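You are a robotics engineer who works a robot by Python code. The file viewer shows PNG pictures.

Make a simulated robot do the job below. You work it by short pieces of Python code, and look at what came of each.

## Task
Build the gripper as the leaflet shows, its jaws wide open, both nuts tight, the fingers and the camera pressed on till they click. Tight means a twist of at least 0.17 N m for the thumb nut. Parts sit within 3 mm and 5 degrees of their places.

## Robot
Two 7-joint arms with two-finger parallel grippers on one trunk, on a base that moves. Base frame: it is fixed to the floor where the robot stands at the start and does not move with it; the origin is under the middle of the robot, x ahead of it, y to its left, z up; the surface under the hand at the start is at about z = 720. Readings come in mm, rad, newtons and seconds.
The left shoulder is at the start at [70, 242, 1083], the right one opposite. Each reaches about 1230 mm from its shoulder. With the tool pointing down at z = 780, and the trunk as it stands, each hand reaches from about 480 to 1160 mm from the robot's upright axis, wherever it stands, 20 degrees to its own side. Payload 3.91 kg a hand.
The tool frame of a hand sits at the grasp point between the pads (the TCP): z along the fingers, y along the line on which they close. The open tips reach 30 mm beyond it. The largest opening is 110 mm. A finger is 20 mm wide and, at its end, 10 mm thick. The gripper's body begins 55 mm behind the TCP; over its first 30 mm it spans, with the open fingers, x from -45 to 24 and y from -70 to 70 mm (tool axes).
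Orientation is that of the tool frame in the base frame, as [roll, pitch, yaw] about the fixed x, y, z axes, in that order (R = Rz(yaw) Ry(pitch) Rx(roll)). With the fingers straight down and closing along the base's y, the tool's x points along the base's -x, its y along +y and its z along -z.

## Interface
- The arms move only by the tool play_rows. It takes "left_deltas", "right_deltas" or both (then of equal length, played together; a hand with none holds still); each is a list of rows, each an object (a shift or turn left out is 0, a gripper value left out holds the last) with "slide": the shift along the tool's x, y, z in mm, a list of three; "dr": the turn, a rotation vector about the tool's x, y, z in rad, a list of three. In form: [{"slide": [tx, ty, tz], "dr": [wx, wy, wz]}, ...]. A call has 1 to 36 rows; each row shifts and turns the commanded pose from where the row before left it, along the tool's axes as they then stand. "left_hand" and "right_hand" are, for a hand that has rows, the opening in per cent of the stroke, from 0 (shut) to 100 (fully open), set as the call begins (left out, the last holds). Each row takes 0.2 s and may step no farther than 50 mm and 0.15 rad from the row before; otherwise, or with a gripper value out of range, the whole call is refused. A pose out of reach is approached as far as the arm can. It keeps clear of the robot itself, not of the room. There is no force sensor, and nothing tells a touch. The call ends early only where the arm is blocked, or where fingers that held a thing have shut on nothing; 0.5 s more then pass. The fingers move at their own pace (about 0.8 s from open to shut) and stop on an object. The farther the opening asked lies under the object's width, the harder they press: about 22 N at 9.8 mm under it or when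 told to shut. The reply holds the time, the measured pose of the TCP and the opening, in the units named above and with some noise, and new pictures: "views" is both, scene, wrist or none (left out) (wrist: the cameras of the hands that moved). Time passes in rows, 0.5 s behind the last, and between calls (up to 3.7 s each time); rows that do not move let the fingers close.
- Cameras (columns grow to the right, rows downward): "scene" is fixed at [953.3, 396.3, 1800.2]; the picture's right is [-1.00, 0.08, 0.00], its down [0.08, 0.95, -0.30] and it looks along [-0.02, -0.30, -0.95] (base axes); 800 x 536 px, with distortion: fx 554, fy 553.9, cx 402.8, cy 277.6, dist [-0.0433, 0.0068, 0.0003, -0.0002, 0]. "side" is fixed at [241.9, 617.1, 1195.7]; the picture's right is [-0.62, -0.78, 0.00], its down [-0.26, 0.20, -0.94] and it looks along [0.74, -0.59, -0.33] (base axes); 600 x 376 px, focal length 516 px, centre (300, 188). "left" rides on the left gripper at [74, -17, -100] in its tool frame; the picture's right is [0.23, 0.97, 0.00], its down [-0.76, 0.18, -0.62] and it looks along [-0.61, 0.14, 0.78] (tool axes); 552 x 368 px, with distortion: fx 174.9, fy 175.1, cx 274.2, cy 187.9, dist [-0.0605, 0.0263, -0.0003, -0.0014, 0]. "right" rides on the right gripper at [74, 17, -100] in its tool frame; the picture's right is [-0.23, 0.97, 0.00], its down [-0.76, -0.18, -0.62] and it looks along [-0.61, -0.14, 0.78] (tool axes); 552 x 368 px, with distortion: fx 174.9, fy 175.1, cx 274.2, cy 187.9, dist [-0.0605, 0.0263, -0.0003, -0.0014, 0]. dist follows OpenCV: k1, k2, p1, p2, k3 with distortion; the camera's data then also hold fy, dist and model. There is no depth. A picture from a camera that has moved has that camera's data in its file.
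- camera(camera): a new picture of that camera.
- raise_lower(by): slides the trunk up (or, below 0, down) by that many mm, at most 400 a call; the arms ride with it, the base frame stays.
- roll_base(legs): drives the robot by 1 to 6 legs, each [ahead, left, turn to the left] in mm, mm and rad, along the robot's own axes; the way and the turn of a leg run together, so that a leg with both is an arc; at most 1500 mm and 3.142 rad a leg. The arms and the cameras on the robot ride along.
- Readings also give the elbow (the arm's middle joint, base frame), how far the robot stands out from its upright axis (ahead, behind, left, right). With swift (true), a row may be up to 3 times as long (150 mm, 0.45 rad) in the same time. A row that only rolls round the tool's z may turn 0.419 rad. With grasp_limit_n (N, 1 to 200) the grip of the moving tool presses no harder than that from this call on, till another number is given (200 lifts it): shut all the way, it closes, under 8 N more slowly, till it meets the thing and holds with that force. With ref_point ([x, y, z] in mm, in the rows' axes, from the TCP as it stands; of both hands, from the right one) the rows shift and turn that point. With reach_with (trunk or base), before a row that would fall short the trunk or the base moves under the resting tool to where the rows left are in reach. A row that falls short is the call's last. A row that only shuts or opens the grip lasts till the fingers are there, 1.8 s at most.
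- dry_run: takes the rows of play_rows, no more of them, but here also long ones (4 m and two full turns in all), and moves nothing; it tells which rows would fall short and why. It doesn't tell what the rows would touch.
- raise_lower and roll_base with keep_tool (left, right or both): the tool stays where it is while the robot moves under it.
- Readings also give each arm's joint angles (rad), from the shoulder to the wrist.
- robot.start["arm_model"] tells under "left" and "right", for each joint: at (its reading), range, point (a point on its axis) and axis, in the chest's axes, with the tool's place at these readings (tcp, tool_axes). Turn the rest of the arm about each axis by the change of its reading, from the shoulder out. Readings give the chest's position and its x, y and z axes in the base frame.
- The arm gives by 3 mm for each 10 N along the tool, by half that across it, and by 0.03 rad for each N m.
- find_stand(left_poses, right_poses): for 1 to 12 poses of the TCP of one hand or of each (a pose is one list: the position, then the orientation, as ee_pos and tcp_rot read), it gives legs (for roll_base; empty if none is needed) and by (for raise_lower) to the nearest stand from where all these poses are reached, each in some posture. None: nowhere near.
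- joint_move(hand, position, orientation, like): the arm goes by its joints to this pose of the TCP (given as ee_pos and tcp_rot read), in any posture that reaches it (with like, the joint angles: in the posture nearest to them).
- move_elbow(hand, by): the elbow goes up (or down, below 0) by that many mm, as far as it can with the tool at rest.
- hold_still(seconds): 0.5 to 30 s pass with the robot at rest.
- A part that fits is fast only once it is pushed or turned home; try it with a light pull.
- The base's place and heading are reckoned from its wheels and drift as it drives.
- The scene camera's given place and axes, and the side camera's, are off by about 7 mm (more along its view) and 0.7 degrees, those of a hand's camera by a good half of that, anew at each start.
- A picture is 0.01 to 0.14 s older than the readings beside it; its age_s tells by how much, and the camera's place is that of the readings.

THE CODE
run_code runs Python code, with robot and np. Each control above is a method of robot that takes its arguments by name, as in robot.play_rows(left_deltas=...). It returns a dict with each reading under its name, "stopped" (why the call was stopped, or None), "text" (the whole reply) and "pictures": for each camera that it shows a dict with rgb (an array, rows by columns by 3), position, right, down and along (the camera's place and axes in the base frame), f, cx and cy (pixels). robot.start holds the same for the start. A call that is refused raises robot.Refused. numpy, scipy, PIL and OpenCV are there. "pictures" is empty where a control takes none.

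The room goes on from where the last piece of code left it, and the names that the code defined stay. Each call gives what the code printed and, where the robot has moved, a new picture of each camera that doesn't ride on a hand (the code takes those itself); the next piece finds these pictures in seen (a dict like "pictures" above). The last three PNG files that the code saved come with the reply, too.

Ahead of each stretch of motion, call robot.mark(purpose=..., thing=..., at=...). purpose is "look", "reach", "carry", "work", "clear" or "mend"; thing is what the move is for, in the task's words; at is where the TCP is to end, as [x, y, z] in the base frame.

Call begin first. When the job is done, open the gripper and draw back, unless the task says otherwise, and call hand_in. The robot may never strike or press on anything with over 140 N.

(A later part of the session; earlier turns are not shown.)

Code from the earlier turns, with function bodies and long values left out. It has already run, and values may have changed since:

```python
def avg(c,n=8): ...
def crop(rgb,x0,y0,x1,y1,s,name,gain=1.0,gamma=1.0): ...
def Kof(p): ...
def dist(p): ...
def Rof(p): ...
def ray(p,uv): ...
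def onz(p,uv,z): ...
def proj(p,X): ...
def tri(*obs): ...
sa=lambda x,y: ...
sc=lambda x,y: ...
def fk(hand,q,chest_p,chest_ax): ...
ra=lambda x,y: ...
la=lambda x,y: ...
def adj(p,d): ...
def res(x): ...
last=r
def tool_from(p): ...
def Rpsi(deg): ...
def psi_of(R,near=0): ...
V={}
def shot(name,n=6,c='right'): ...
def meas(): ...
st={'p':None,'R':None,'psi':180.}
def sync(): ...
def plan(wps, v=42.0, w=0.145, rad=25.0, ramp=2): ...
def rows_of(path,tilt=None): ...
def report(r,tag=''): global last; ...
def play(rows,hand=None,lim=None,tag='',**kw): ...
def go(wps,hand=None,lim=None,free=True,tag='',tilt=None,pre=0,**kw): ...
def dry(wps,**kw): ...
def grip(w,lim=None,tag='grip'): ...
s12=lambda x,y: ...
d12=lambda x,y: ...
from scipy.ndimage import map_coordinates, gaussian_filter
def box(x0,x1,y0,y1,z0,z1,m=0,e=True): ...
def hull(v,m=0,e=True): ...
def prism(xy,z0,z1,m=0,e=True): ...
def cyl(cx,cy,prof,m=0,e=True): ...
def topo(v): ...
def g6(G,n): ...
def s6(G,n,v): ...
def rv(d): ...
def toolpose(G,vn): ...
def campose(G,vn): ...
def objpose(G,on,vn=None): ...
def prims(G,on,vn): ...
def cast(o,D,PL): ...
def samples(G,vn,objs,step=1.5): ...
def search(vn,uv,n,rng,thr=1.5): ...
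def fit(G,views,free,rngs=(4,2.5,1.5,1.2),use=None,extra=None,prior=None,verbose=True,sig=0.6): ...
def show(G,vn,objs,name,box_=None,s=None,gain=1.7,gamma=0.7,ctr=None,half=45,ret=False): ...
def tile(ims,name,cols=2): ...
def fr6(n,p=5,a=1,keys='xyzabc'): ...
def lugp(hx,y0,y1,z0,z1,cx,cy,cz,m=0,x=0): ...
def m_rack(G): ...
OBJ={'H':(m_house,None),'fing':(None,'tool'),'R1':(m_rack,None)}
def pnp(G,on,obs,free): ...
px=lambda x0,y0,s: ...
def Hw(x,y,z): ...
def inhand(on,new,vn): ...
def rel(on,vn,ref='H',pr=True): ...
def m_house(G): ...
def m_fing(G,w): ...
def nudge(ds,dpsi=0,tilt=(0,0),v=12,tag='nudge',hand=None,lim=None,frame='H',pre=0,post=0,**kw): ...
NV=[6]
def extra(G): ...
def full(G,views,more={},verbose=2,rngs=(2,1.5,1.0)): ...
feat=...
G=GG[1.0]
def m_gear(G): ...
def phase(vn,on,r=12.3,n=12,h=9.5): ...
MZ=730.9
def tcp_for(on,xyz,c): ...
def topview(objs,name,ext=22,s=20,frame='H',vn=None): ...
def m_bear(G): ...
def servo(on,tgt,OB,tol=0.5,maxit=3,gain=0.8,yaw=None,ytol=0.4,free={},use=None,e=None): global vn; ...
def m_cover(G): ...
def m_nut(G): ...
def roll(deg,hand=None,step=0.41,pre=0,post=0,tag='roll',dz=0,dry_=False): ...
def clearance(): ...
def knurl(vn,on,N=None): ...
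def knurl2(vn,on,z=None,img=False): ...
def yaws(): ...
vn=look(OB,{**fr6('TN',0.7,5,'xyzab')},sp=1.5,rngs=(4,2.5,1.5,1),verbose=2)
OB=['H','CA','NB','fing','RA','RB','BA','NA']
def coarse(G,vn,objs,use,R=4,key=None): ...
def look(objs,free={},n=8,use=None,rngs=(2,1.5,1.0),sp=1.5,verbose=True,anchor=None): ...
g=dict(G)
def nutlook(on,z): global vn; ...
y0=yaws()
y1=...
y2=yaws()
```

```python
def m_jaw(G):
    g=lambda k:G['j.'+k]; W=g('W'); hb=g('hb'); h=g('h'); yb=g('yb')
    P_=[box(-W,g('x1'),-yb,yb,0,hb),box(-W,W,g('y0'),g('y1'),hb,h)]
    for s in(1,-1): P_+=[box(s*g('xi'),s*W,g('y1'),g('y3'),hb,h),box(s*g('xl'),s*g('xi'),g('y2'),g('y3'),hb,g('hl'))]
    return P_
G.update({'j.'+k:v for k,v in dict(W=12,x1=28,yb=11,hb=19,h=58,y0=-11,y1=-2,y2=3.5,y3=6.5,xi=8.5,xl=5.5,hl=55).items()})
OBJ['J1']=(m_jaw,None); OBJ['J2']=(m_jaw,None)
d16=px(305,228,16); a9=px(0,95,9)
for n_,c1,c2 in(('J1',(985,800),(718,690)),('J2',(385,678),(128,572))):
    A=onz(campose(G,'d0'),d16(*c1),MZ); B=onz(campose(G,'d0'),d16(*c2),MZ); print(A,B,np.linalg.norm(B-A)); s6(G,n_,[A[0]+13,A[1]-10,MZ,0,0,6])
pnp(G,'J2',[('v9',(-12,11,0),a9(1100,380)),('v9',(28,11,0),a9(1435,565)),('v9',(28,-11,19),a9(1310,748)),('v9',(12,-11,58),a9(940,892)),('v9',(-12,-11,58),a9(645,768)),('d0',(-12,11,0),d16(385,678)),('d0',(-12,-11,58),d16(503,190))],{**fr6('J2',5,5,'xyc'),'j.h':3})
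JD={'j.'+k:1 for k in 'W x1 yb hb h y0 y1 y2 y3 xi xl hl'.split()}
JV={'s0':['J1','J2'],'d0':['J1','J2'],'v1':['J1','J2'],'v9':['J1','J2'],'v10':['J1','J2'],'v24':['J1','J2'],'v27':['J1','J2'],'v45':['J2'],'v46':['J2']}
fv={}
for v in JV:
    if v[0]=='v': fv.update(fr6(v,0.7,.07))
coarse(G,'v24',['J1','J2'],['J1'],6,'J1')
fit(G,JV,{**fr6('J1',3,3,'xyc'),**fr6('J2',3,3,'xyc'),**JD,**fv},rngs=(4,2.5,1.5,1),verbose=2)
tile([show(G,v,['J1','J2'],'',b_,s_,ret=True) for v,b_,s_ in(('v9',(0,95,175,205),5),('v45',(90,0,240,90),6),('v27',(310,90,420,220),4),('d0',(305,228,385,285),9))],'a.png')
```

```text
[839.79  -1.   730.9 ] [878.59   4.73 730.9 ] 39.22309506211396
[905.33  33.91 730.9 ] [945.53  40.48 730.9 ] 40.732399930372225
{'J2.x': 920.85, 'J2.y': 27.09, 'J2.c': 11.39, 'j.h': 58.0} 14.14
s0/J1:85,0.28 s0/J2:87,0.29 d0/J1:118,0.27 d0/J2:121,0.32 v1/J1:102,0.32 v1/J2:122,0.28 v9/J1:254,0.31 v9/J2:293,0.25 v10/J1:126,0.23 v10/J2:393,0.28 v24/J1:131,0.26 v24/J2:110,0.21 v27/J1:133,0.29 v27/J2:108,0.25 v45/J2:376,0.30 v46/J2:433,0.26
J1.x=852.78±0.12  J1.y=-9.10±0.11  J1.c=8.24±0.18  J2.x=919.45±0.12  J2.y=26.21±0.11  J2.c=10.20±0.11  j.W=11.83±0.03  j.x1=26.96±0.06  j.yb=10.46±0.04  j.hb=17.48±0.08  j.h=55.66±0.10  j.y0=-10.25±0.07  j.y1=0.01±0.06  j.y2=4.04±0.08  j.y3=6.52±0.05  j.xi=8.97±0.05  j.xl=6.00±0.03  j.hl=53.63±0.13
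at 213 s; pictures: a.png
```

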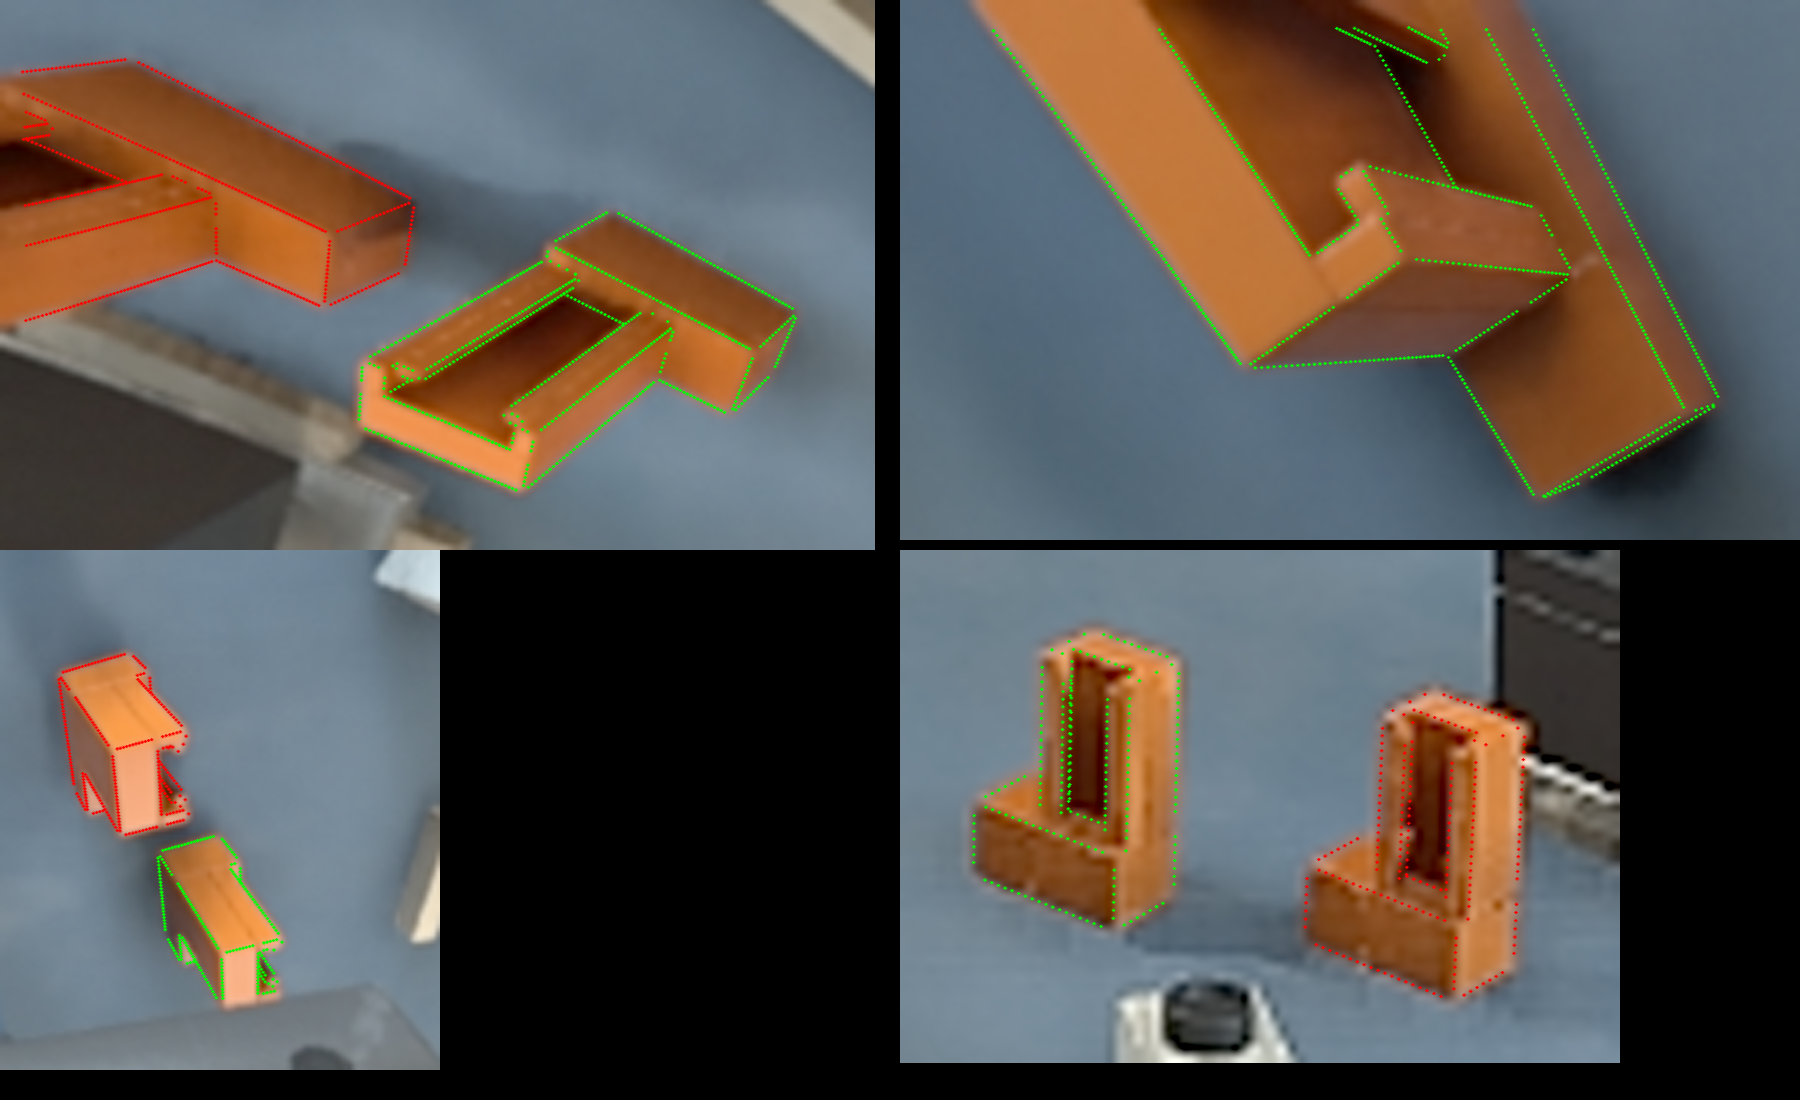

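```python
st['p']=st['p']+[0.7,1.2,-1.5]
robot.mark(purpose="reach",thing="first finger",at=[852.8,-9.1,779.6])
p=st['p']
go([((p[0],p[1],880),st['psi']+10),((852.8,-9.1,872),92),((852.8,-9.1,826),98.2)],tag='toJ1',free=False,ramp=3,rad=18)
OJ=['J1','J2','fing']
vn=look(OJ); e=rel('fing',vn,'J1'); vJ0=vn
assert np.hypot(*e[:2])<4
nudge([[-e[0]*.8,-e[1]*.8,-4],[-e[0]*.8,-e[1]*.8,19.2-e[2]]],90-e[5],v=16,frame='J1',post=1,hand=34)
vn=look(OJ); e=rel('fing',vn,'J1'); vJ1=vn
tile([show(G,v,OJ,'',(220,100,380,225),5,ret=True) for v in(vJ0,vJ1)],'a.png')
```

```text
toJ1[18] t=216.7 stop=None p=[852.36  -8.43 826.6 ] psi=98.02 err=[-0.44  0.67  0.6 ] erot(mrad)=[2.51 6.   3.13] ee-p=[-0.46  0.23  1.3 ] w=37.7 j7=-0.354 elbow=[708.2, -470.1, 1166.1]
v92/J1:200,0.32 v92/J2:211,0.24 v92/fing:156,0.41
v92.x=0.98±0.10  v92.y=-0.77±0.13  v92.z=0.66±0.20  v92.a=-0.01±0.07  v92.b=-0.00±0.07  v92.c=0.11±0.07
fing in J1 @v92: [ 0.46 -0.01 66.36  0.15 -0.34 89.89]
nudge[4] t=217.9 stop=None p=[854.74  -8.07 779.38] psi=97.99 err=[2.3  1.07 0.54] erot(mrad)=[-1.8  -0.11  5.49] ee-p=[-1.24 -0.13  1.12] w=34.0 j7=-0.361 elbow=[708.0, -463.4, 1142.2]
v93/J1:232,0.42 v93/J2:353,0.22 v93/fing:103,0.40
v93.x=-0.72±0.05  v93.y=-1.31±0.07  v93.z=-0.02±0.11  v93.a=0.05±0.06  v93.b=0.01±0.06  v93.c=0.14±0.06
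fing in J1 @v93: [ 1.23 -0.44 18.46 -0.1  -0.04 89.89]
at 218 s; pictures: scene, side, a.png
```

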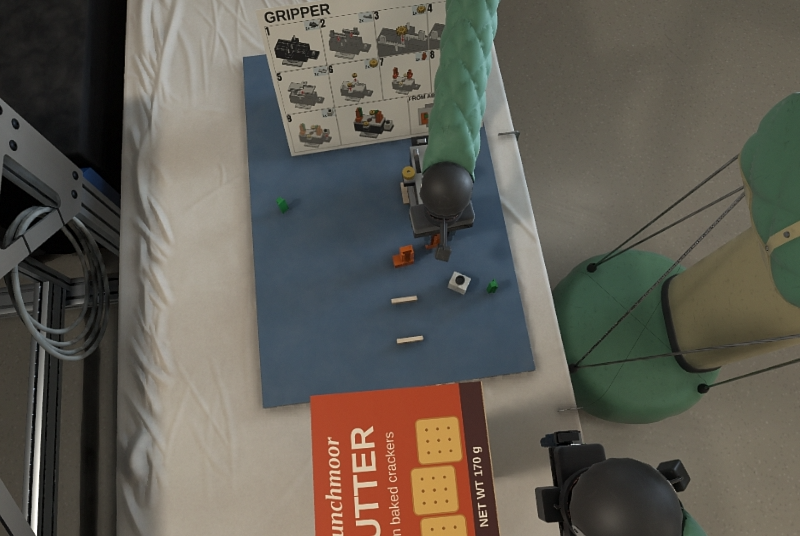

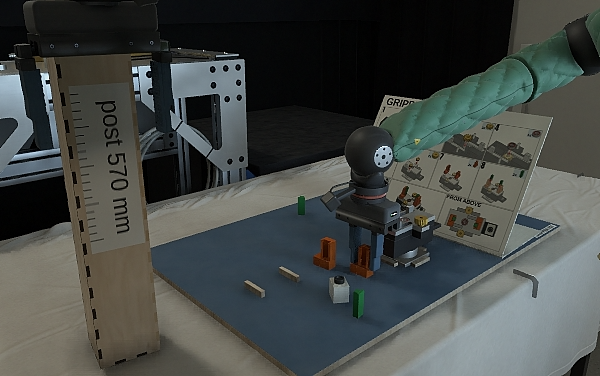

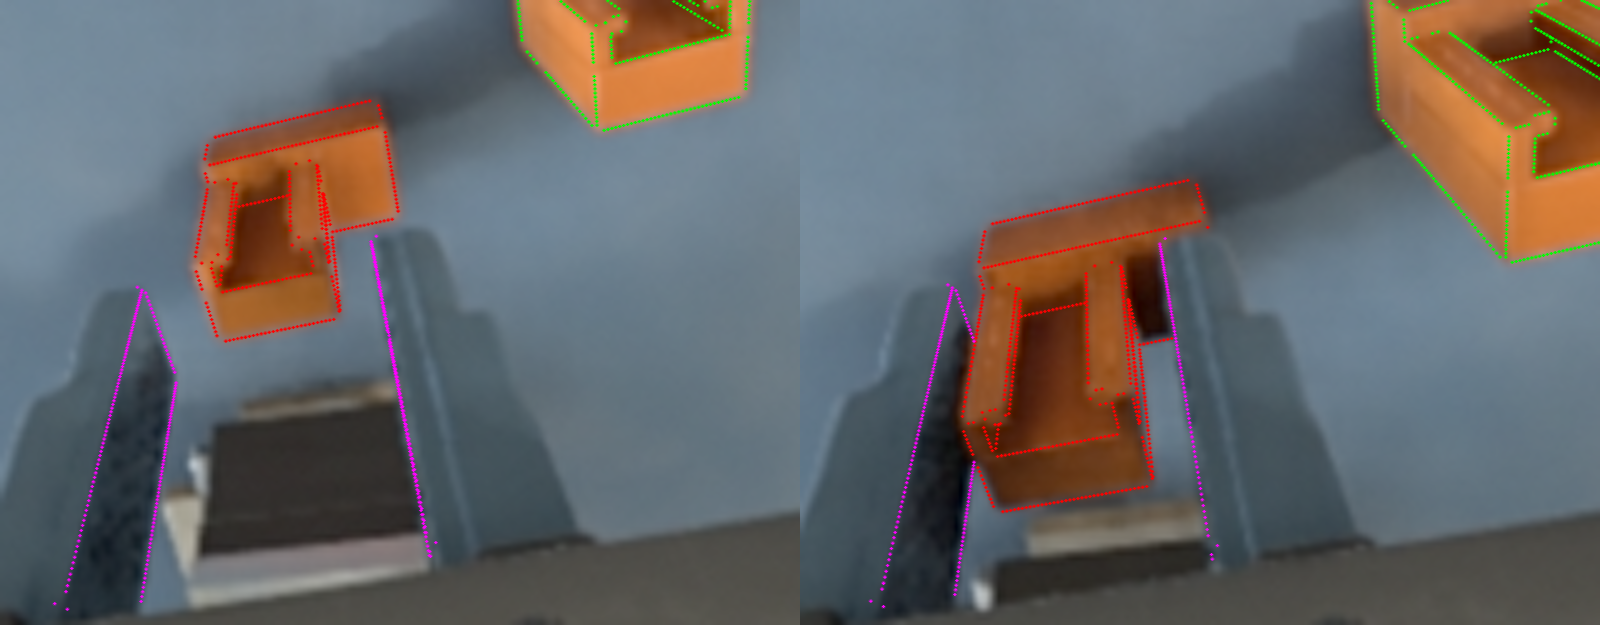

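```python
inhand('J1','TJ',vn); G['TJ.y']=-0.15; G['TJ.c']=-90
grip(0); assert 21<last['right_gripper_width']<25.5
tg,ps_=tcp_for('TJ',(0.1,-43,26),0); print(tg,ps_)
robot.mark(purpose="carry",thing="first finger",at=[float(x) for x in tg-[0,0,12]])
p=st['p']
go([((p[0],p[1],893),st['psi']),((tg[0],tg[1],893),ps_),(tg,ps_)],tag='over',free=False,ramp=3,rad=20); print(clearance())
G['NB.z']=7.3; G['NB.x']=-40.1; G['NB.y']=0
OB=['H','CA','TJ','fing','RA','RB','BA','NA','NB']
vn=look(OB,{**fr6('TJ',0.7,1),**fr6('CA',0.5,0.3,'xyc'),**fr6('RB',0.7,0.3,'xy'),**fr6('RA',0.7,0.3,'xy'),'NA.z':1,'NB.z':1},rngs=(2.5,1.5,1)); rel('TJ',vn)
show(G,vn,OB,'b.png',(170,0,390,225),6,gain=1.5)
```

```text
TJ [  0.42   1.27 -18.45  -0.04   0.1  -89.89]
grip t=218.4 stop=None p=[854.65  -8.05 779.34] psi=98.00 err=[2.22 1.09 0.49] erot(mrad)=[-1.71 -0.88  5.32] ee-p=[-1.15 -0.15  1.06] w=23.4 j7=-0.361 elbow=[708.0, -463.4, 1142.2]
[ 867.9  -168.58  875.78] 93.43609318296717
over[10] t=220.8 stop=None p=[ 866.75 -168.51  874.76] psi=93.08 err=[-1.15  0.08 -1.02] erot(mrad)=[-0.65  3.11  6.18] ee-p=[-0.55 -0.39  0.54] w=23.4 j7=-0.529 elbow=[606.3, -579.8, 1212.9]
155.5082338149893
v94/H:150,0.45 v94/CA:476,0.29 v94/TJ:199,0.35 v94/fing:69,0.32 v94/RA:87,0.33 v94/RB:42,0.47 v94/NA:59,0.35 v94/NB:71,0.24
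v94.x=-0.34±0.11  v94.y=-0.61±0.11  v94.z=0.22±0.18  v94.a=-0.03±0.07  v94.b=0.03±0.07  v94.c=-0.46±0.07  TJ.x=0.10±0.18  TJ.y=-0.02±0.16  TJ.z=-19.02±0.38  TJ.a=-0.01±0.28  TJ.b=-0.02±0.25  TJ.c=-89.80±0.41  CA.x=-0.63±0.06  CA.y=-0.17±0.09  CA.c=-0.12±0.08  RB.x=18.89±0.13  RB.y=-43.14±0.54  RA.x=-18.96±0.11  RA.y=45.06±0.12  NA.z=8.04±0.46  NB.z=7.18±0.32
TJ in H @v94: [ -1.55 -43.64  24.63   0.14  -0.02  -0.61]
b.png v94 origin 170 0 scale 6
at 221 s; pictures: scene, side, b.png
```

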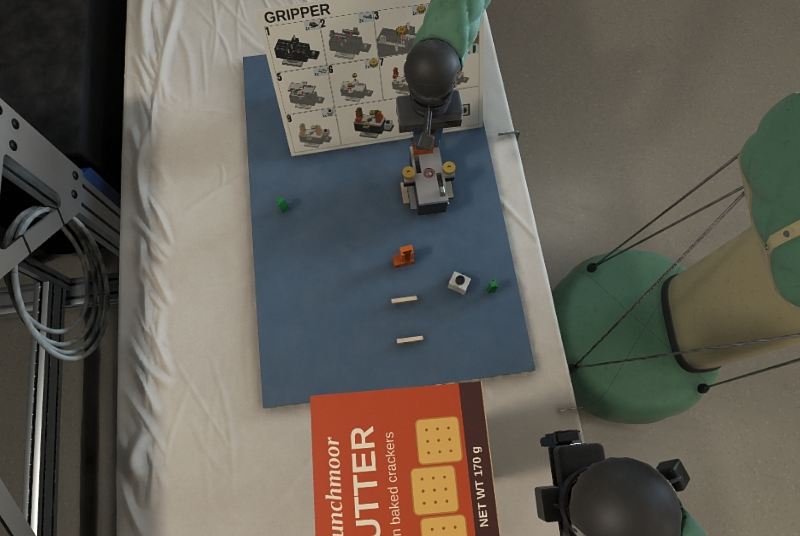

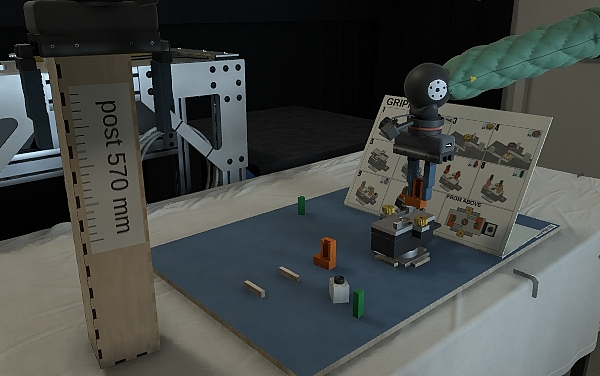

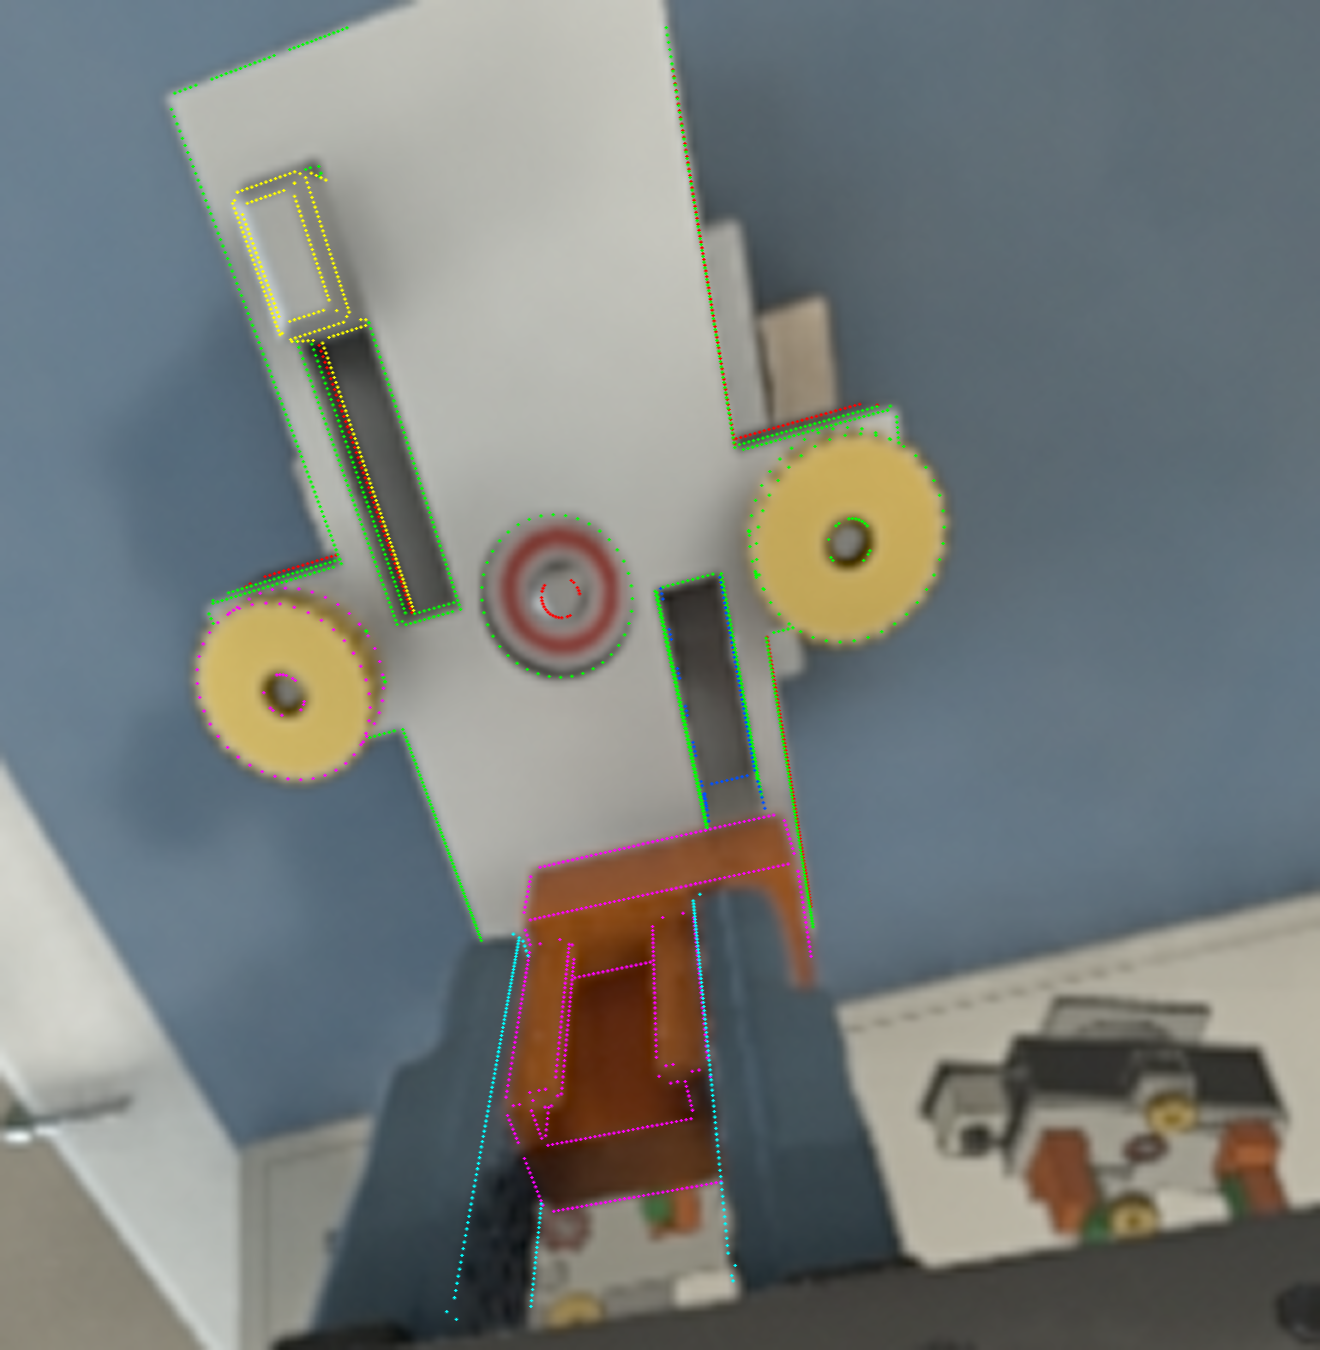

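```python
G['NA.z']=7.4
e,ok=servo('TJ',(-0.15,-43.3,23.0),OB,0.7,maxit=2,use=['H','CA','RA','NA','NB'],gain=0.8,yaw=0,ytol=0.6)
if np.hypot(e[0]+0.15,e[1]+43.3)<1.1:
    d=(np.array([-0.15,-43.3])-e[:2])*0.6
    nudge([[*d,-0.5],[*d,14-e[2]]],0.0,v=1.8,post=1)
    vn=look(OB,{**fr6('TJ',0.7,2)},rngs=(3,2,1.5,1),verbose=2); e=rel('TJ',vn); f=rel('fing',vn); print('cmd tips',st['p'][2]-30-G['H.z'])
```

```text
nudge[2] t=221.7 stop=None p=[ 867.17 -169.02  874.48] psi=93.62 err=[-1.84 -0.78  0.01] erot(mrad)=[1.14 3.28 5.34] ee-p=[0.13 1.42 1.52] w=23.4 j7=-0.539 elbow=[607.6, -576.0, 1213.3]
TJ in H @v95: [ -0.24 -43.73  24.4    0.15   0.06  -0.01]
nudge[7] t=223.4 stop=None p=[ 868.54 -170.38  863.78] psi=93.70 err=[-0.5  -2.39 -0.28] erot(mrad)=[-0.48  2.82  3.9 ] ee-p=[0.26 1.68 0.62] w=23.4 j7=-0.541 elbow=[606.9, -577.0, 1208.6]
v96/H:124,0.44 v96/CA:484,0.29 v96/TJ:196,0.38 v96/fing:71,0.32 v96/RA:104,0.38 v96/RB:30,0.25 v96/NA:61,0.38 v96/NB:74,0.25
TJ.x=0.07±0.18  TJ.y=-0.10±0.16  TJ.z=-19.20±0.40  TJ.a=0.03±0.32  TJ.b=-0.08±0.27  TJ.c=-89.78±0.44
TJ in H @v96: [  0.25 -43.72  13.69   0.17  -0.08   0.01]
fing in H @v96: [  0.15 -43.84  32.89   0.    -0.14  89.79]
cmd tips 32.742740154222815
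at 223 s; pictures: scene, side
```

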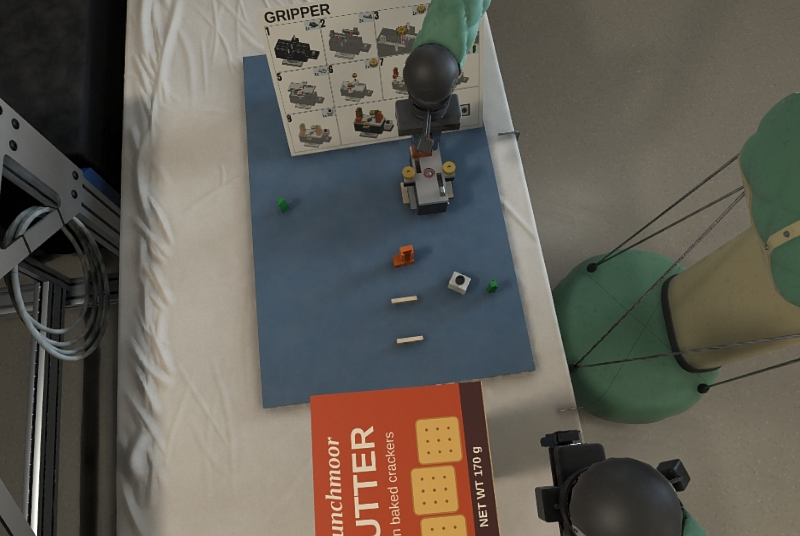

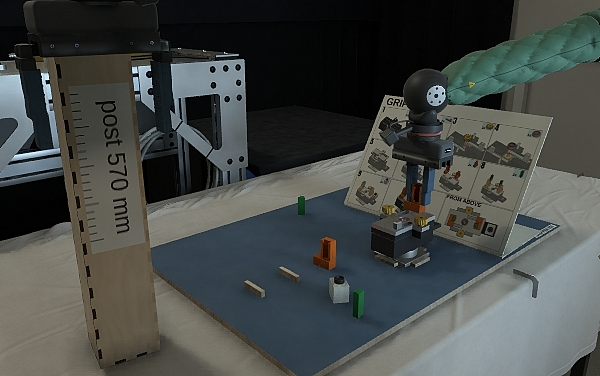

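```python
def chk(on,sp=(0.7,2)):
    global vn
    vn=look(OB,{**fr6(on,*sp)},rngs=(3,2,1.5,1),verbose=False); e=rel(on,vn); f=rel('fing',vn)
    print('   in hand',g6(G,on),'cmd tips %.2f'%(st['p'][2]-30-G['H.z']),'dev',g6(G,vn)); return e
robot.mark(purpose="work",thing="first finger (press it on till it clicks)",at=[float(x) for x in Hw(0,-44.5,56.5)])
nudge([-0.2,-0.5,-11.3],0.0,v=2.0,post=1); e=chk('TJ')
shot('dd',6,'side'); V['dd']['with']=vn
tile([show(G,vn,OB,'',(230,110,340,225),7,gain=1.5,ret=True),show(G,'dd',[],'',ctr='TJ',half=30,s=12,ret=True)],'a.png')
```

```text
nudge[7] t=225.1 stop=None p=[ 867.65 -168.25  860.35] psi=93.64 err=[-1.22  0.24  7.59] erot(mrad)=[-4.17 -0.34  5.01] ee-p=[-0.05  1.45 -0.75] w=23.4 j7=-0.539 elbow=[610.9, -573.8, 1207.4]
TJ in H @v97: [  0.21 -43.86   8.23   0.1   -0.25   0.03]
fing in H @v97: [  0.09 -43.91  27.44  -0.19   0.06  89.8 ]
   in hand [  0.07  -0.06 -19.21   0.16  -0.05 -89.77] cmd tips 21.44 dev [ 0.32 -0.78 -1.59 -0.05  0.04 -0.4 ]
at 225 s; pictures: scene, side, a.png
```

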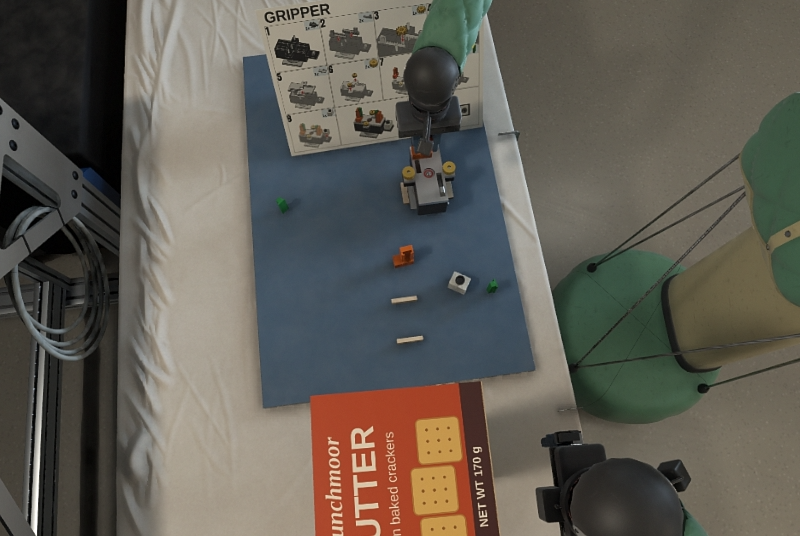

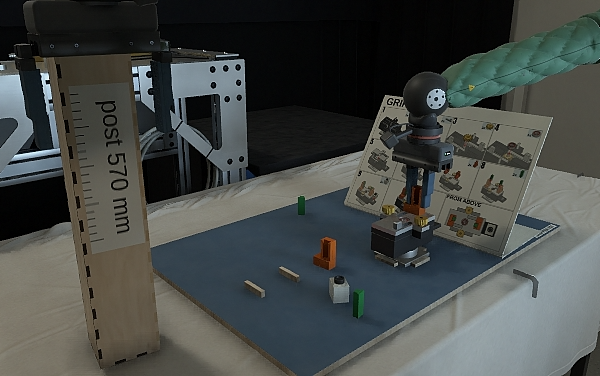

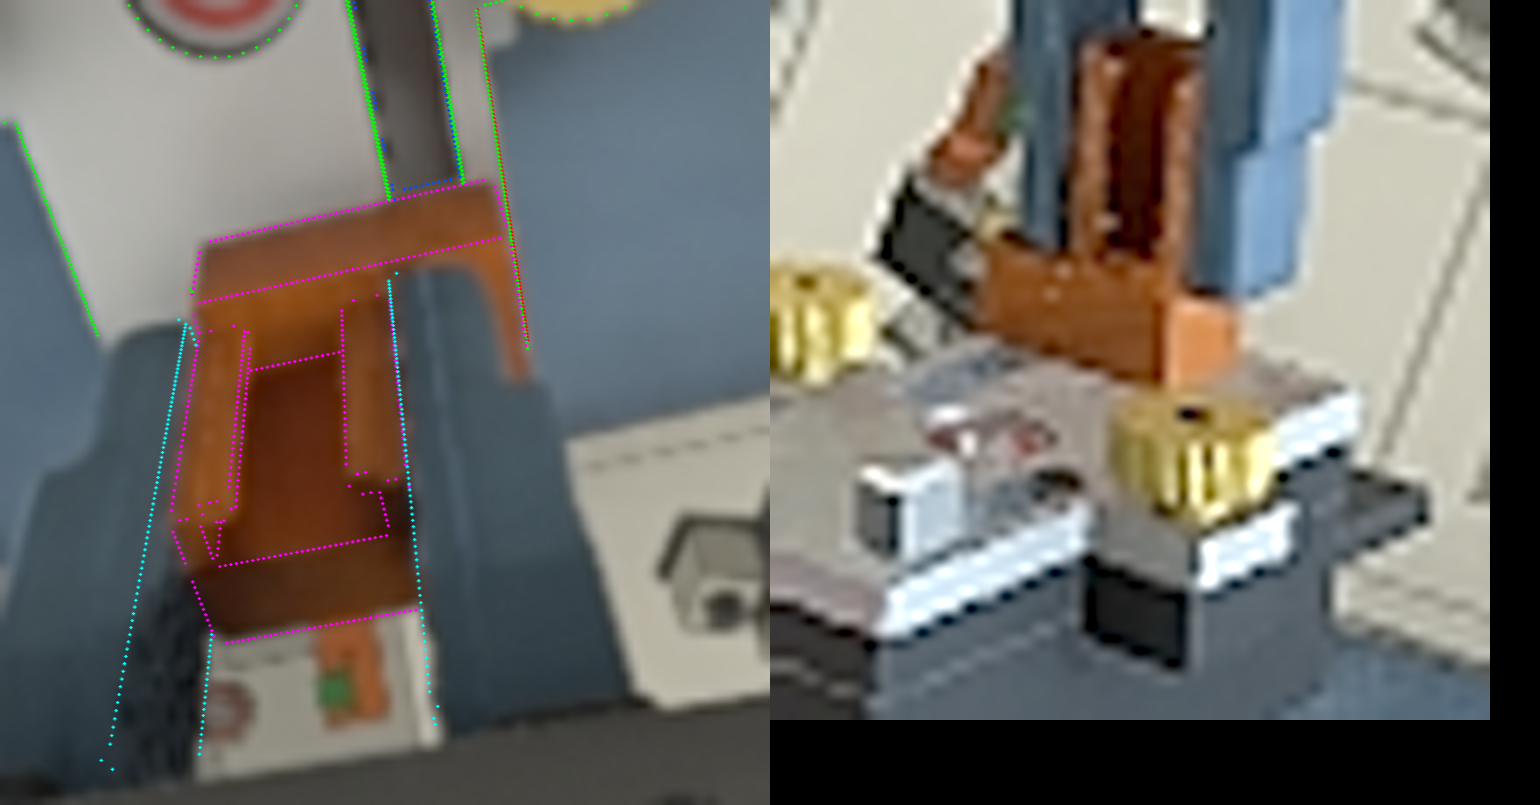

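```python
nudge([[0,0,5.5],[0,-1.0,9.0]],0.0,v=2.5,post=1); e=chk('TJ')
```

```text
nudge[5] t=226.8 stop=None p=[ 868.77 -170.94  861.77] psi=93.64 err=[-0.17 -1.45  0.  ] erot(mrad)=[-0.57  3.02  5.03] ee-p=[-1.37 -0.26  0.43] w=23.4 j7=-0.545 elbow=[606.2, -576.6, 1207.7]
TJ in H @v98: [ -0.23 -45.88  11.98   0.36  -0.03   0.07]
fing in H @v98: [ -0.26 -45.94  31.35  -0.    -0.15  89.79]
   in hand [  0.01  -0.03 -19.37   0.21  -0.02 -89.73] cmd tips 30.44 dev [-0.92 -0.25  0.91 -0.02  0.03 -0.41]
at 227 s; pictures: scene, side
```

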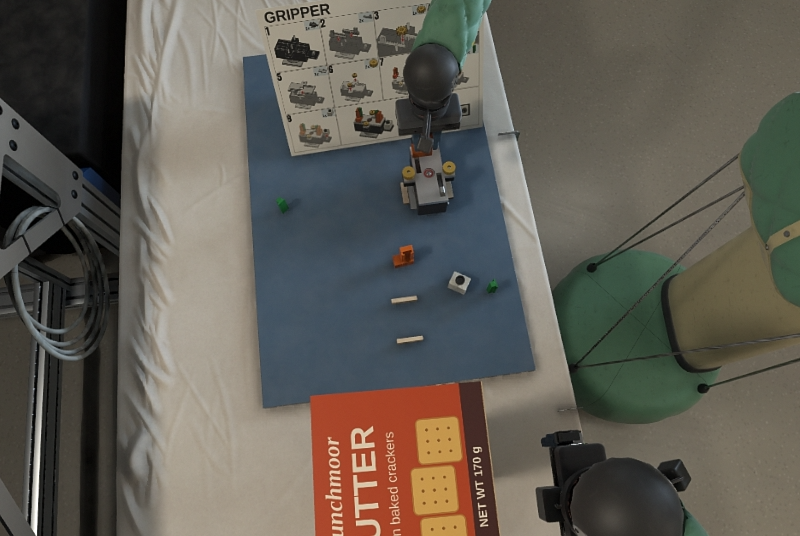

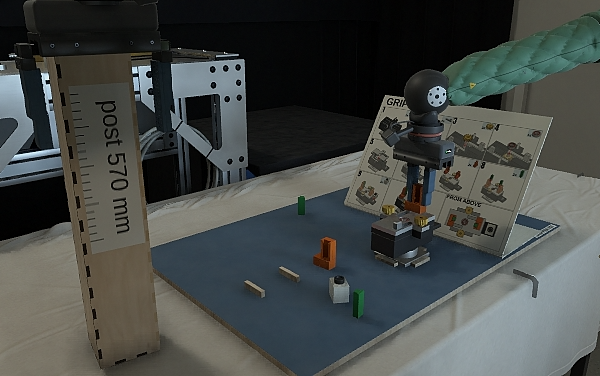

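```python
def m_seat(G):
    g=lambda k:G['s.'+k]
    return [box(-g('W'),g('W'),-g('L'),-63,g('z')-g('t'),g('z')),lugp(g('lx'),-g('y')-g('ly'),-g('y')+g('ly'),g('z'),g('lz'),1.5,1.5,2.5,1)]
def m_foot(G):
    g=lambda k:G['o.'+k]; return [box(-g('W'),g('W'),-g('L'),g('L'),-70.4,g('z'))]
def Hl(X):
    p,R=objpose(G,'H'); return R.T@(X-p)
g0=dict(G); s6(G,'H',[865.75,-124.14,801.32,0,0,3.79])
print('foot corners',[Hl(onz(campose(G,v),uv,737)) for v,uv in(('v11',px(170,0,6)(628,238)),('v11',px(170,0,6)(718,728)),('v3',px(200,0,4)(648,408)),('v3',px(200,0,4)(640,685)))])
a=px(170,20,6); b=px(180,80,7); c=px(320,35,8)
print('lug',[Hl(tri((campose(G,'v47'),a(*u)),(campose(G,'v18'),b(*w)))[0]) for u,w in(((148,215),(145,685)),((220,260),(195,668)))])
print('seat',Hl(tri((campose(G,'v47'),a(70,235)),(campose(G,'v18'),b(140,716)),(campose(G,'v2'),c(572,1235)))[0]))
Hold=g6(G,'H'); G=g0
```

```text
foot corners [array([ 40.34,  39.64, -64.32]), array([ 39.91, -39.79, -64.32]), array([-42.63,  39.98, -64.32]), array([-40.42, -40.01, -64.32])]
lug [array([  9.15, -92.49, -15.87]), array([  9.03, -82.3 , -15.29])]
seat [  19.17 -104.58  -25.44]
at 227 s; pictures: none, as the robot has not moved
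```

```python
fit(G,{vn:OB},{**fr6('RB',1,0.3,'xy'),**fr6('RA',1,0.3,'xy')},use=['RA','RB'],rngs=(2.5,1.5,1))
nudge([0,0.5,11],0.0,v=6); e=chk('TJ'); fit(G,{vn:OB},{**fr6('RB',1.5,0.3,'xy')},use=['RB'],rngs=(2.5,1.5,1))
d=(np.array([-0.1,-45.0])-e[:2])*0.6
nudge([[*d,-0.5],[*d,23.5-(st['p'][2]-30-G['H.z'])]],0.0,v=2.6,post=1); e=chk('TJ')
if e[2]<10:
    for k in range(2):
        nudge([0,0,-3.5],0.0,v=2.0,post=1); e=chk('TJ')
```

```text
v98/RA:120,0.42 v98/RB:36,0.42
RB.x=19.00±0.11  RB.y=-44.71±0.45  RA.x=-18.96±0.06  RA.y=45.08±0.07
nudge[3] t=227.6 stop=None p=[ 869.43 -169.18  875.92] psi=93.64 err=[ 0.53 -0.18  3.16] erot(mrad)=[1.89 2.85 4.92] ee-p=[-1.93  1.08 -0.32] w=23.4 j7=-0.543 elbow=[606.6, -576.1, 1215.9]
TJ in H @v99: [  0.23 -44.6   23.58   0.39  -0.11   0.01]
fing in H @v99: [  0.13 -44.61  43.01   0.13  -0.12  89.74]
   in hand [ -0.03  -0.14 -19.43   0.27  -0.24 -89.72] cmd tips 41.44 dev [-1.2  -0.64 -1.59 -0.05  0.02 -0.47]
v99/RB:45,0.45
RB.x=18.92±0.11  RB.y=-45.28±0.56
nudge[8] t=229.5 stop=None p=[ 867.7  -168.62  860.18] psi=93.71 err=[-1.02  0.63  5.36] erot(mrad)=[-6.74  0.02  3.71] ee-p=[-0.2   0.72  0.12] w=23.4 j7=-0.536 elbow=[609.4, -573.2, 1207.5]
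TJ in H @v100: [ -0.1  -44.17   7.96   0.2   -0.44   0.  ]
fing in H @v100: [ -0.29 -44.16  27.37  -0.33   0.05  89.77]
   in hand [ -0.    -0.08 -19.4    0.25  -0.11 -89.77] cmd tips 23.50 dev [-0.17 -0.7  -1.49 -0.05  0.05 -0.5 ]
nudge[3] t=230.4 stop=None p=[ 867.12 -167.77  859.48] psi=93.57 err=[-1.6   1.47  8.16] erot(mrad)=[-3.75 -0.63  6.15] ee-p=[ 0.58 -0.03  0.82] w=23.4 j7=-0.539 elbow=[609.6, -574.9, 1206.2]
TJ in H @v101: [ -0.1  -44.18   7.94   0.19  -0.31  -0.06]
fing in H @v101: [ -0.23 -44.12  27.39  -0.18   0.08  89.75]
   in hand [ -0.03  -0.08 -19.45   0.27  -0.13 -89.81] cmd tips 20.00 dev [ 0.54 -1.48 -0.77 -0.05  0.04 -0.38]
nudge[3] t=231.4 stop=None p=[ 868.45 -169.71  859.14] psi=93.72 err=[-0.27 -0.46 11.32] erot(mrad)=[-1.14  0.54  3.58] ee-p=[-0.45  1.91  1.16] w=23.4 j7=-0.545 elbow=[611.6, -573.3, 1207.7]
TJ in H @v102: [  0.07 -44.13   8.12   0.17  -0.21  -0.1 ]
fing in H @v102: [ -0.03 -44.12  27.47  -0.03   0.02  89.81]
   in hand [  0.01  -0.08 -19.34   0.19  -0.18 -89.91] cmd tips 16.50 dev [-0.5   0.43 -0.35 -0.06  0.03 -0.48]
at 231 s; pictures: scene, side
```

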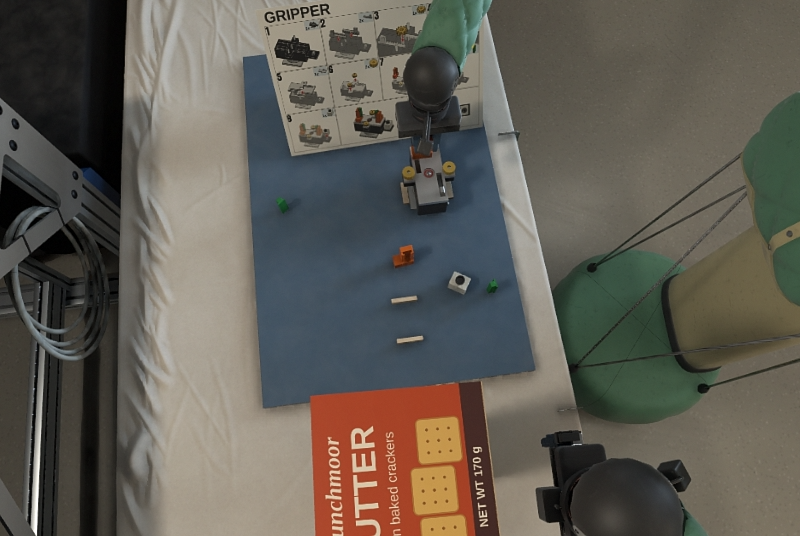

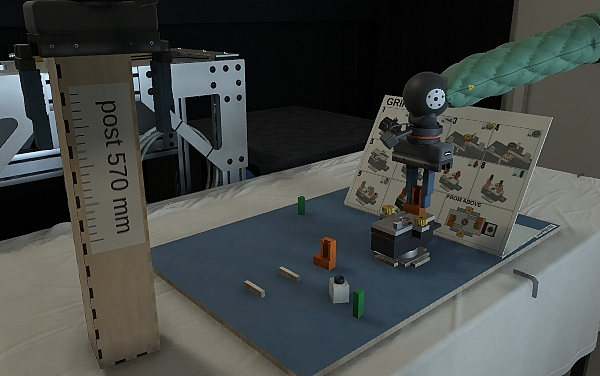

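```python
nudge([0,0,9.8],0.0,v=4,post=1); e=chk('TJ')
nudge([0,0,4.2],0.0,v=1.2,pre=3,post=1,lim=1.5,hand=0); e=chk('TJ',(2.0,2))
```

```text
nudge[4] t=232.5 stop=None p=[ 867.88 -170.16  859.49] psi=93.75 err=[-0.84 -0.92  1.87] erot(mrad)=[-0.37  4.08  3.12] ee-p=[0.12 0.96 0.11] w=23.4 j7=-0.545 elbow=[608.4, -577.4, 1208.1]
TJ in H @v103: [  0.28 -44.43   8.38   0.32  -0.19   0.  ]
fing in H @v103: [  0.16 -44.5   27.67   0.01  -0.18  89.93]
   in hand [  0.01  -0.13 -19.29   0.14  -0.2  -89.93] cmd tips 26.30 dev [ 0.3   0.42 -0.5  -0.06  0.03 -0.38]
nudge[5] t=234.4 stop=None p=[ 869.06 -170.59  860.73] psi=93.75 err=[ 0.34 -1.35 -1.09] erot(mrad)=[3.05 3.01 2.99] ee-p=[ 0.74  0.59 -0.73] w=24.2 j7=-0.545 elbow=[605.9, -574.2, 1210.7]
TJ in H @v104: [  0.15 -45.07   9.58  -0.48   0.38  -0.05]
fing in H @v104: [  0.23 -45.27  29.04   0.21  -0.13  89.83]
   in hand [  0.15   0.01 -19.46  -0.61   0.17 -89.88] cmd tips 30.50 dev [-0.65  0.12 -0.37 -0.04  0.03 -0.49]
at 234 s; pictures: scene, side
```

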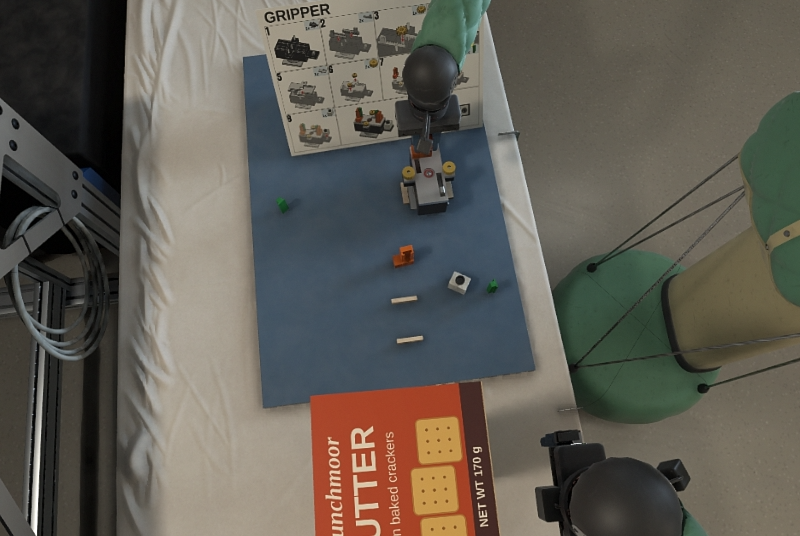

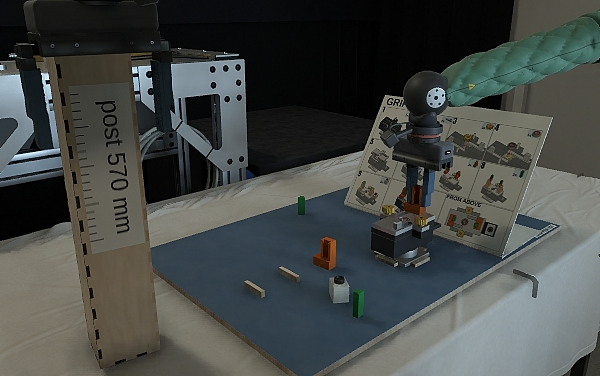

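```python
nudge([0,0,2.2],0.0,v=1.0,post=2); e=chk('TJ',(2.0,2))
```

```text
nudge[4] t=235.7 stop=None p=[ 868.82 -169.48  863.1 ] psi=93.78 err=[ 0.1  -0.23 -0.93] erot(mrad)=[1.7  3.13 2.57] ee-p=[ 0.58  0.68 -0.6 ] w=24.1 j7=-0.545 elbow=[607.5, -577.5, 1209.4]
TJ in H @v105: [  0.2  -45.05   9.9   -0.83   0.22   0.12]
fing in H @v105: [  0.14 -45.24  31.     0.13  -0.14  89.84]
   in hand [  0.14  -0.12 -21.09  -0.97   0.08 -89.72] cmd tips 32.70 dev [-0.55 -0.98 -0.78 -0.04  0.03 -0.51]
at 236 s; pictures: scene, side
```

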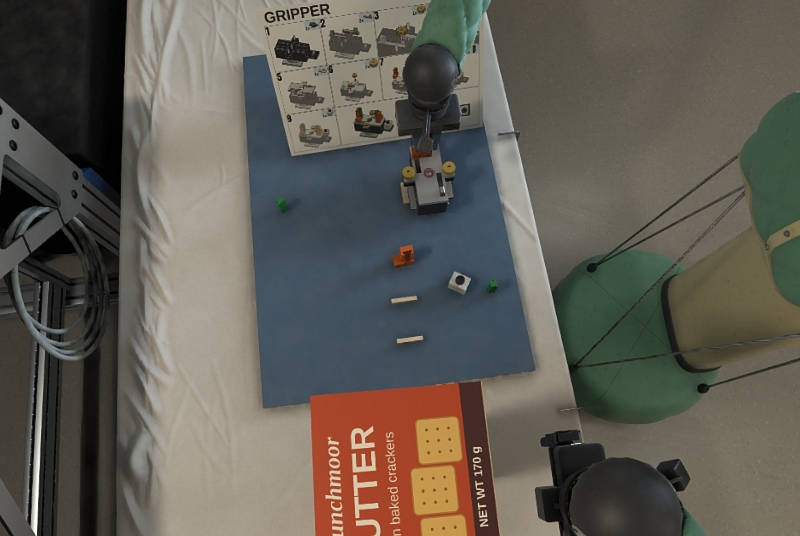

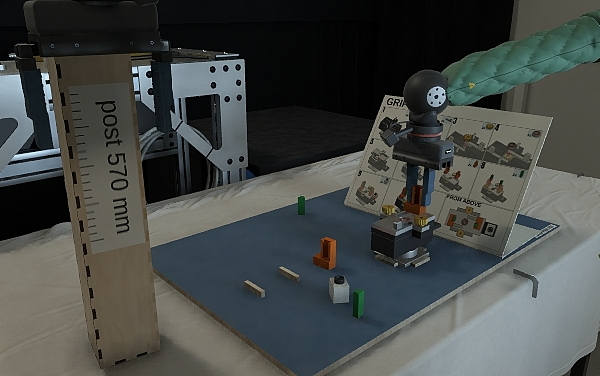

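```python
nudge([0,0,-5.5],0.0,v=2.5,post=0); e=chk('TJ',(2.0,2))
robot.mark(purpose="clear",thing="first finger",at=[868.5,-169,915])
grip(36,lim=200,tag='open')
OBJ['JB']=(m_jaw,'H'); s6(G,'JB',[0.1,-44.8,8,0,0,0]); OB=['H','CA','JB','fing','RA','RB','BA','NA','NB']
vn=look(OB,{**fr6('JB',1,1.5),'RA.y':1},rngs=(2.5,1.5,1),verbose=2)
robot.mark(purpose="reach",thing="second finger",at=[919.5,26.2,779.6])
p=st['p']
go([((p[0],p[1],918),st['psi']),((919.4,26.2,875),100.3),((919.4,26.2,826),100.3)],tag='toJ2',free=False,ramp=3,rad=15)
OJ=['J2','fing']
vn=look(OJ); e=rel('fing',vn,'J2'); vJ0=vn
assert np.hypot(*e[:2])<4
nudge([[-e[0]*.8,-e[1]*.8,-4],[-e[0]*.8,-e[1]*.8,19.5-e[2]]],90-e[5],v=16,frame='J2',post=1)
vn=look(OJ); e=rel('fing',vn,'J2'); vJ1=vn
tile([show(G,v,OJ,'',(220,100,380,225),4,ret=True) for v in(vJ0,vJ1)],'a.png')
```

```text
nudge[4] t=236.9 stop=None p=[ 867.84 -168.67  860.69] psi=93.70 err=[-0.88  0.57  2.17] erot(mrad)=[0.59 2.94 3.87] ee-p=[0.16 0.07 0.21] w=23.8 j7=-0.543 elbow=[607.4, -574.7, 1208.3]
TJ in H @v106: [  0.27 -44.51   8.66  -0.16  -0.05   0.3 ]
fing in H @v106: [  0.15 -44.14  28.78   0.07  -0.11  89.84]
   in hand [ -0.41  -0.14 -20.11  -0.26  -0.11 -89.54] cmd tips 27.20 dev [ 0.35 -0.66 -0.59 -0.06  0.03 -0.43]
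open t=237.7 stop=None p=[ 869.21 -169.61  858.45] psi=93.84 err=[ 0.49 -0.36 -0.08] erot(mrad)=[0.78 0.91 1.54] ee-p=[-1.61  0.61  1.65] w=36.1 j7=-0.543 elbow=[608.1, -575.9, 1207.4]
v107/H:123,0.47 v107/CA:502,0.31 v107/JB:255,0.42 v107/fing:92,0.45 v107/RA:111,0.34 v107/RB:33,0.32 v107/NA:64,0.38 v107/NB:73,0.25
JB.x=-0.18±0.16  JB.y=-44.95±0.20  JB.z=7.73±0.41  JB.a=0.31±0.30  JB.b=-0.07±0.24  JB.c=-0.18±0.41  RA.y=45.04±0.09
toJ2[11] t=240.4 stop=None p=[921.38  23.81 828.56] psi=99.75 err=[ 1.98 -2.39  2.56] erot(mrad)=[-3.21  1.15  9.56] ee-p=[-1.28  0.99 -1.96] w=36.1 j7=-0.457 elbow=[739.9, -426.4, 1168.6]
v108/J2:196,0.35 v108/fing:115,0.37
v108.x=-0.93±0.12  v108.y=0.28±0.27  v108.z=-0.40±0.56  v108.a=0.01±0.08  v108.b=0.01±0.08  v108.c=-0.16±0.24
fing in J2 @v108: [ 0.71 -2.23 67.26 -0.17 -0.08 89.39]
nudge[5] t=241.8 stop=None p=[920.74  27.8  779.7 ] psi=100.51 err=[ 2.21 -0.06  1.46] erot(mrad)=[-3.65  0.45  6.99] ee-p=[-1.54  0.5  -0.2 ] w=36.1 j7=-0.478 elbow=[741.1, -415.3, 1141.1]
v109/J2:238,0.42 v109/fing:90,0.49
v109.x=0.44±0.06  v109.y=-1.24±0.22  v109.z=0.01±0.31  v109.a=0.01±0.08  v109.b=-0.01±0.08  v109.c=-0.06±0.23
fing in J2 @v109: [ 1.89  0.05 18.82 -0.22 -0.03 90.24]
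at 242 s; pictures: scene, side, a.png
```

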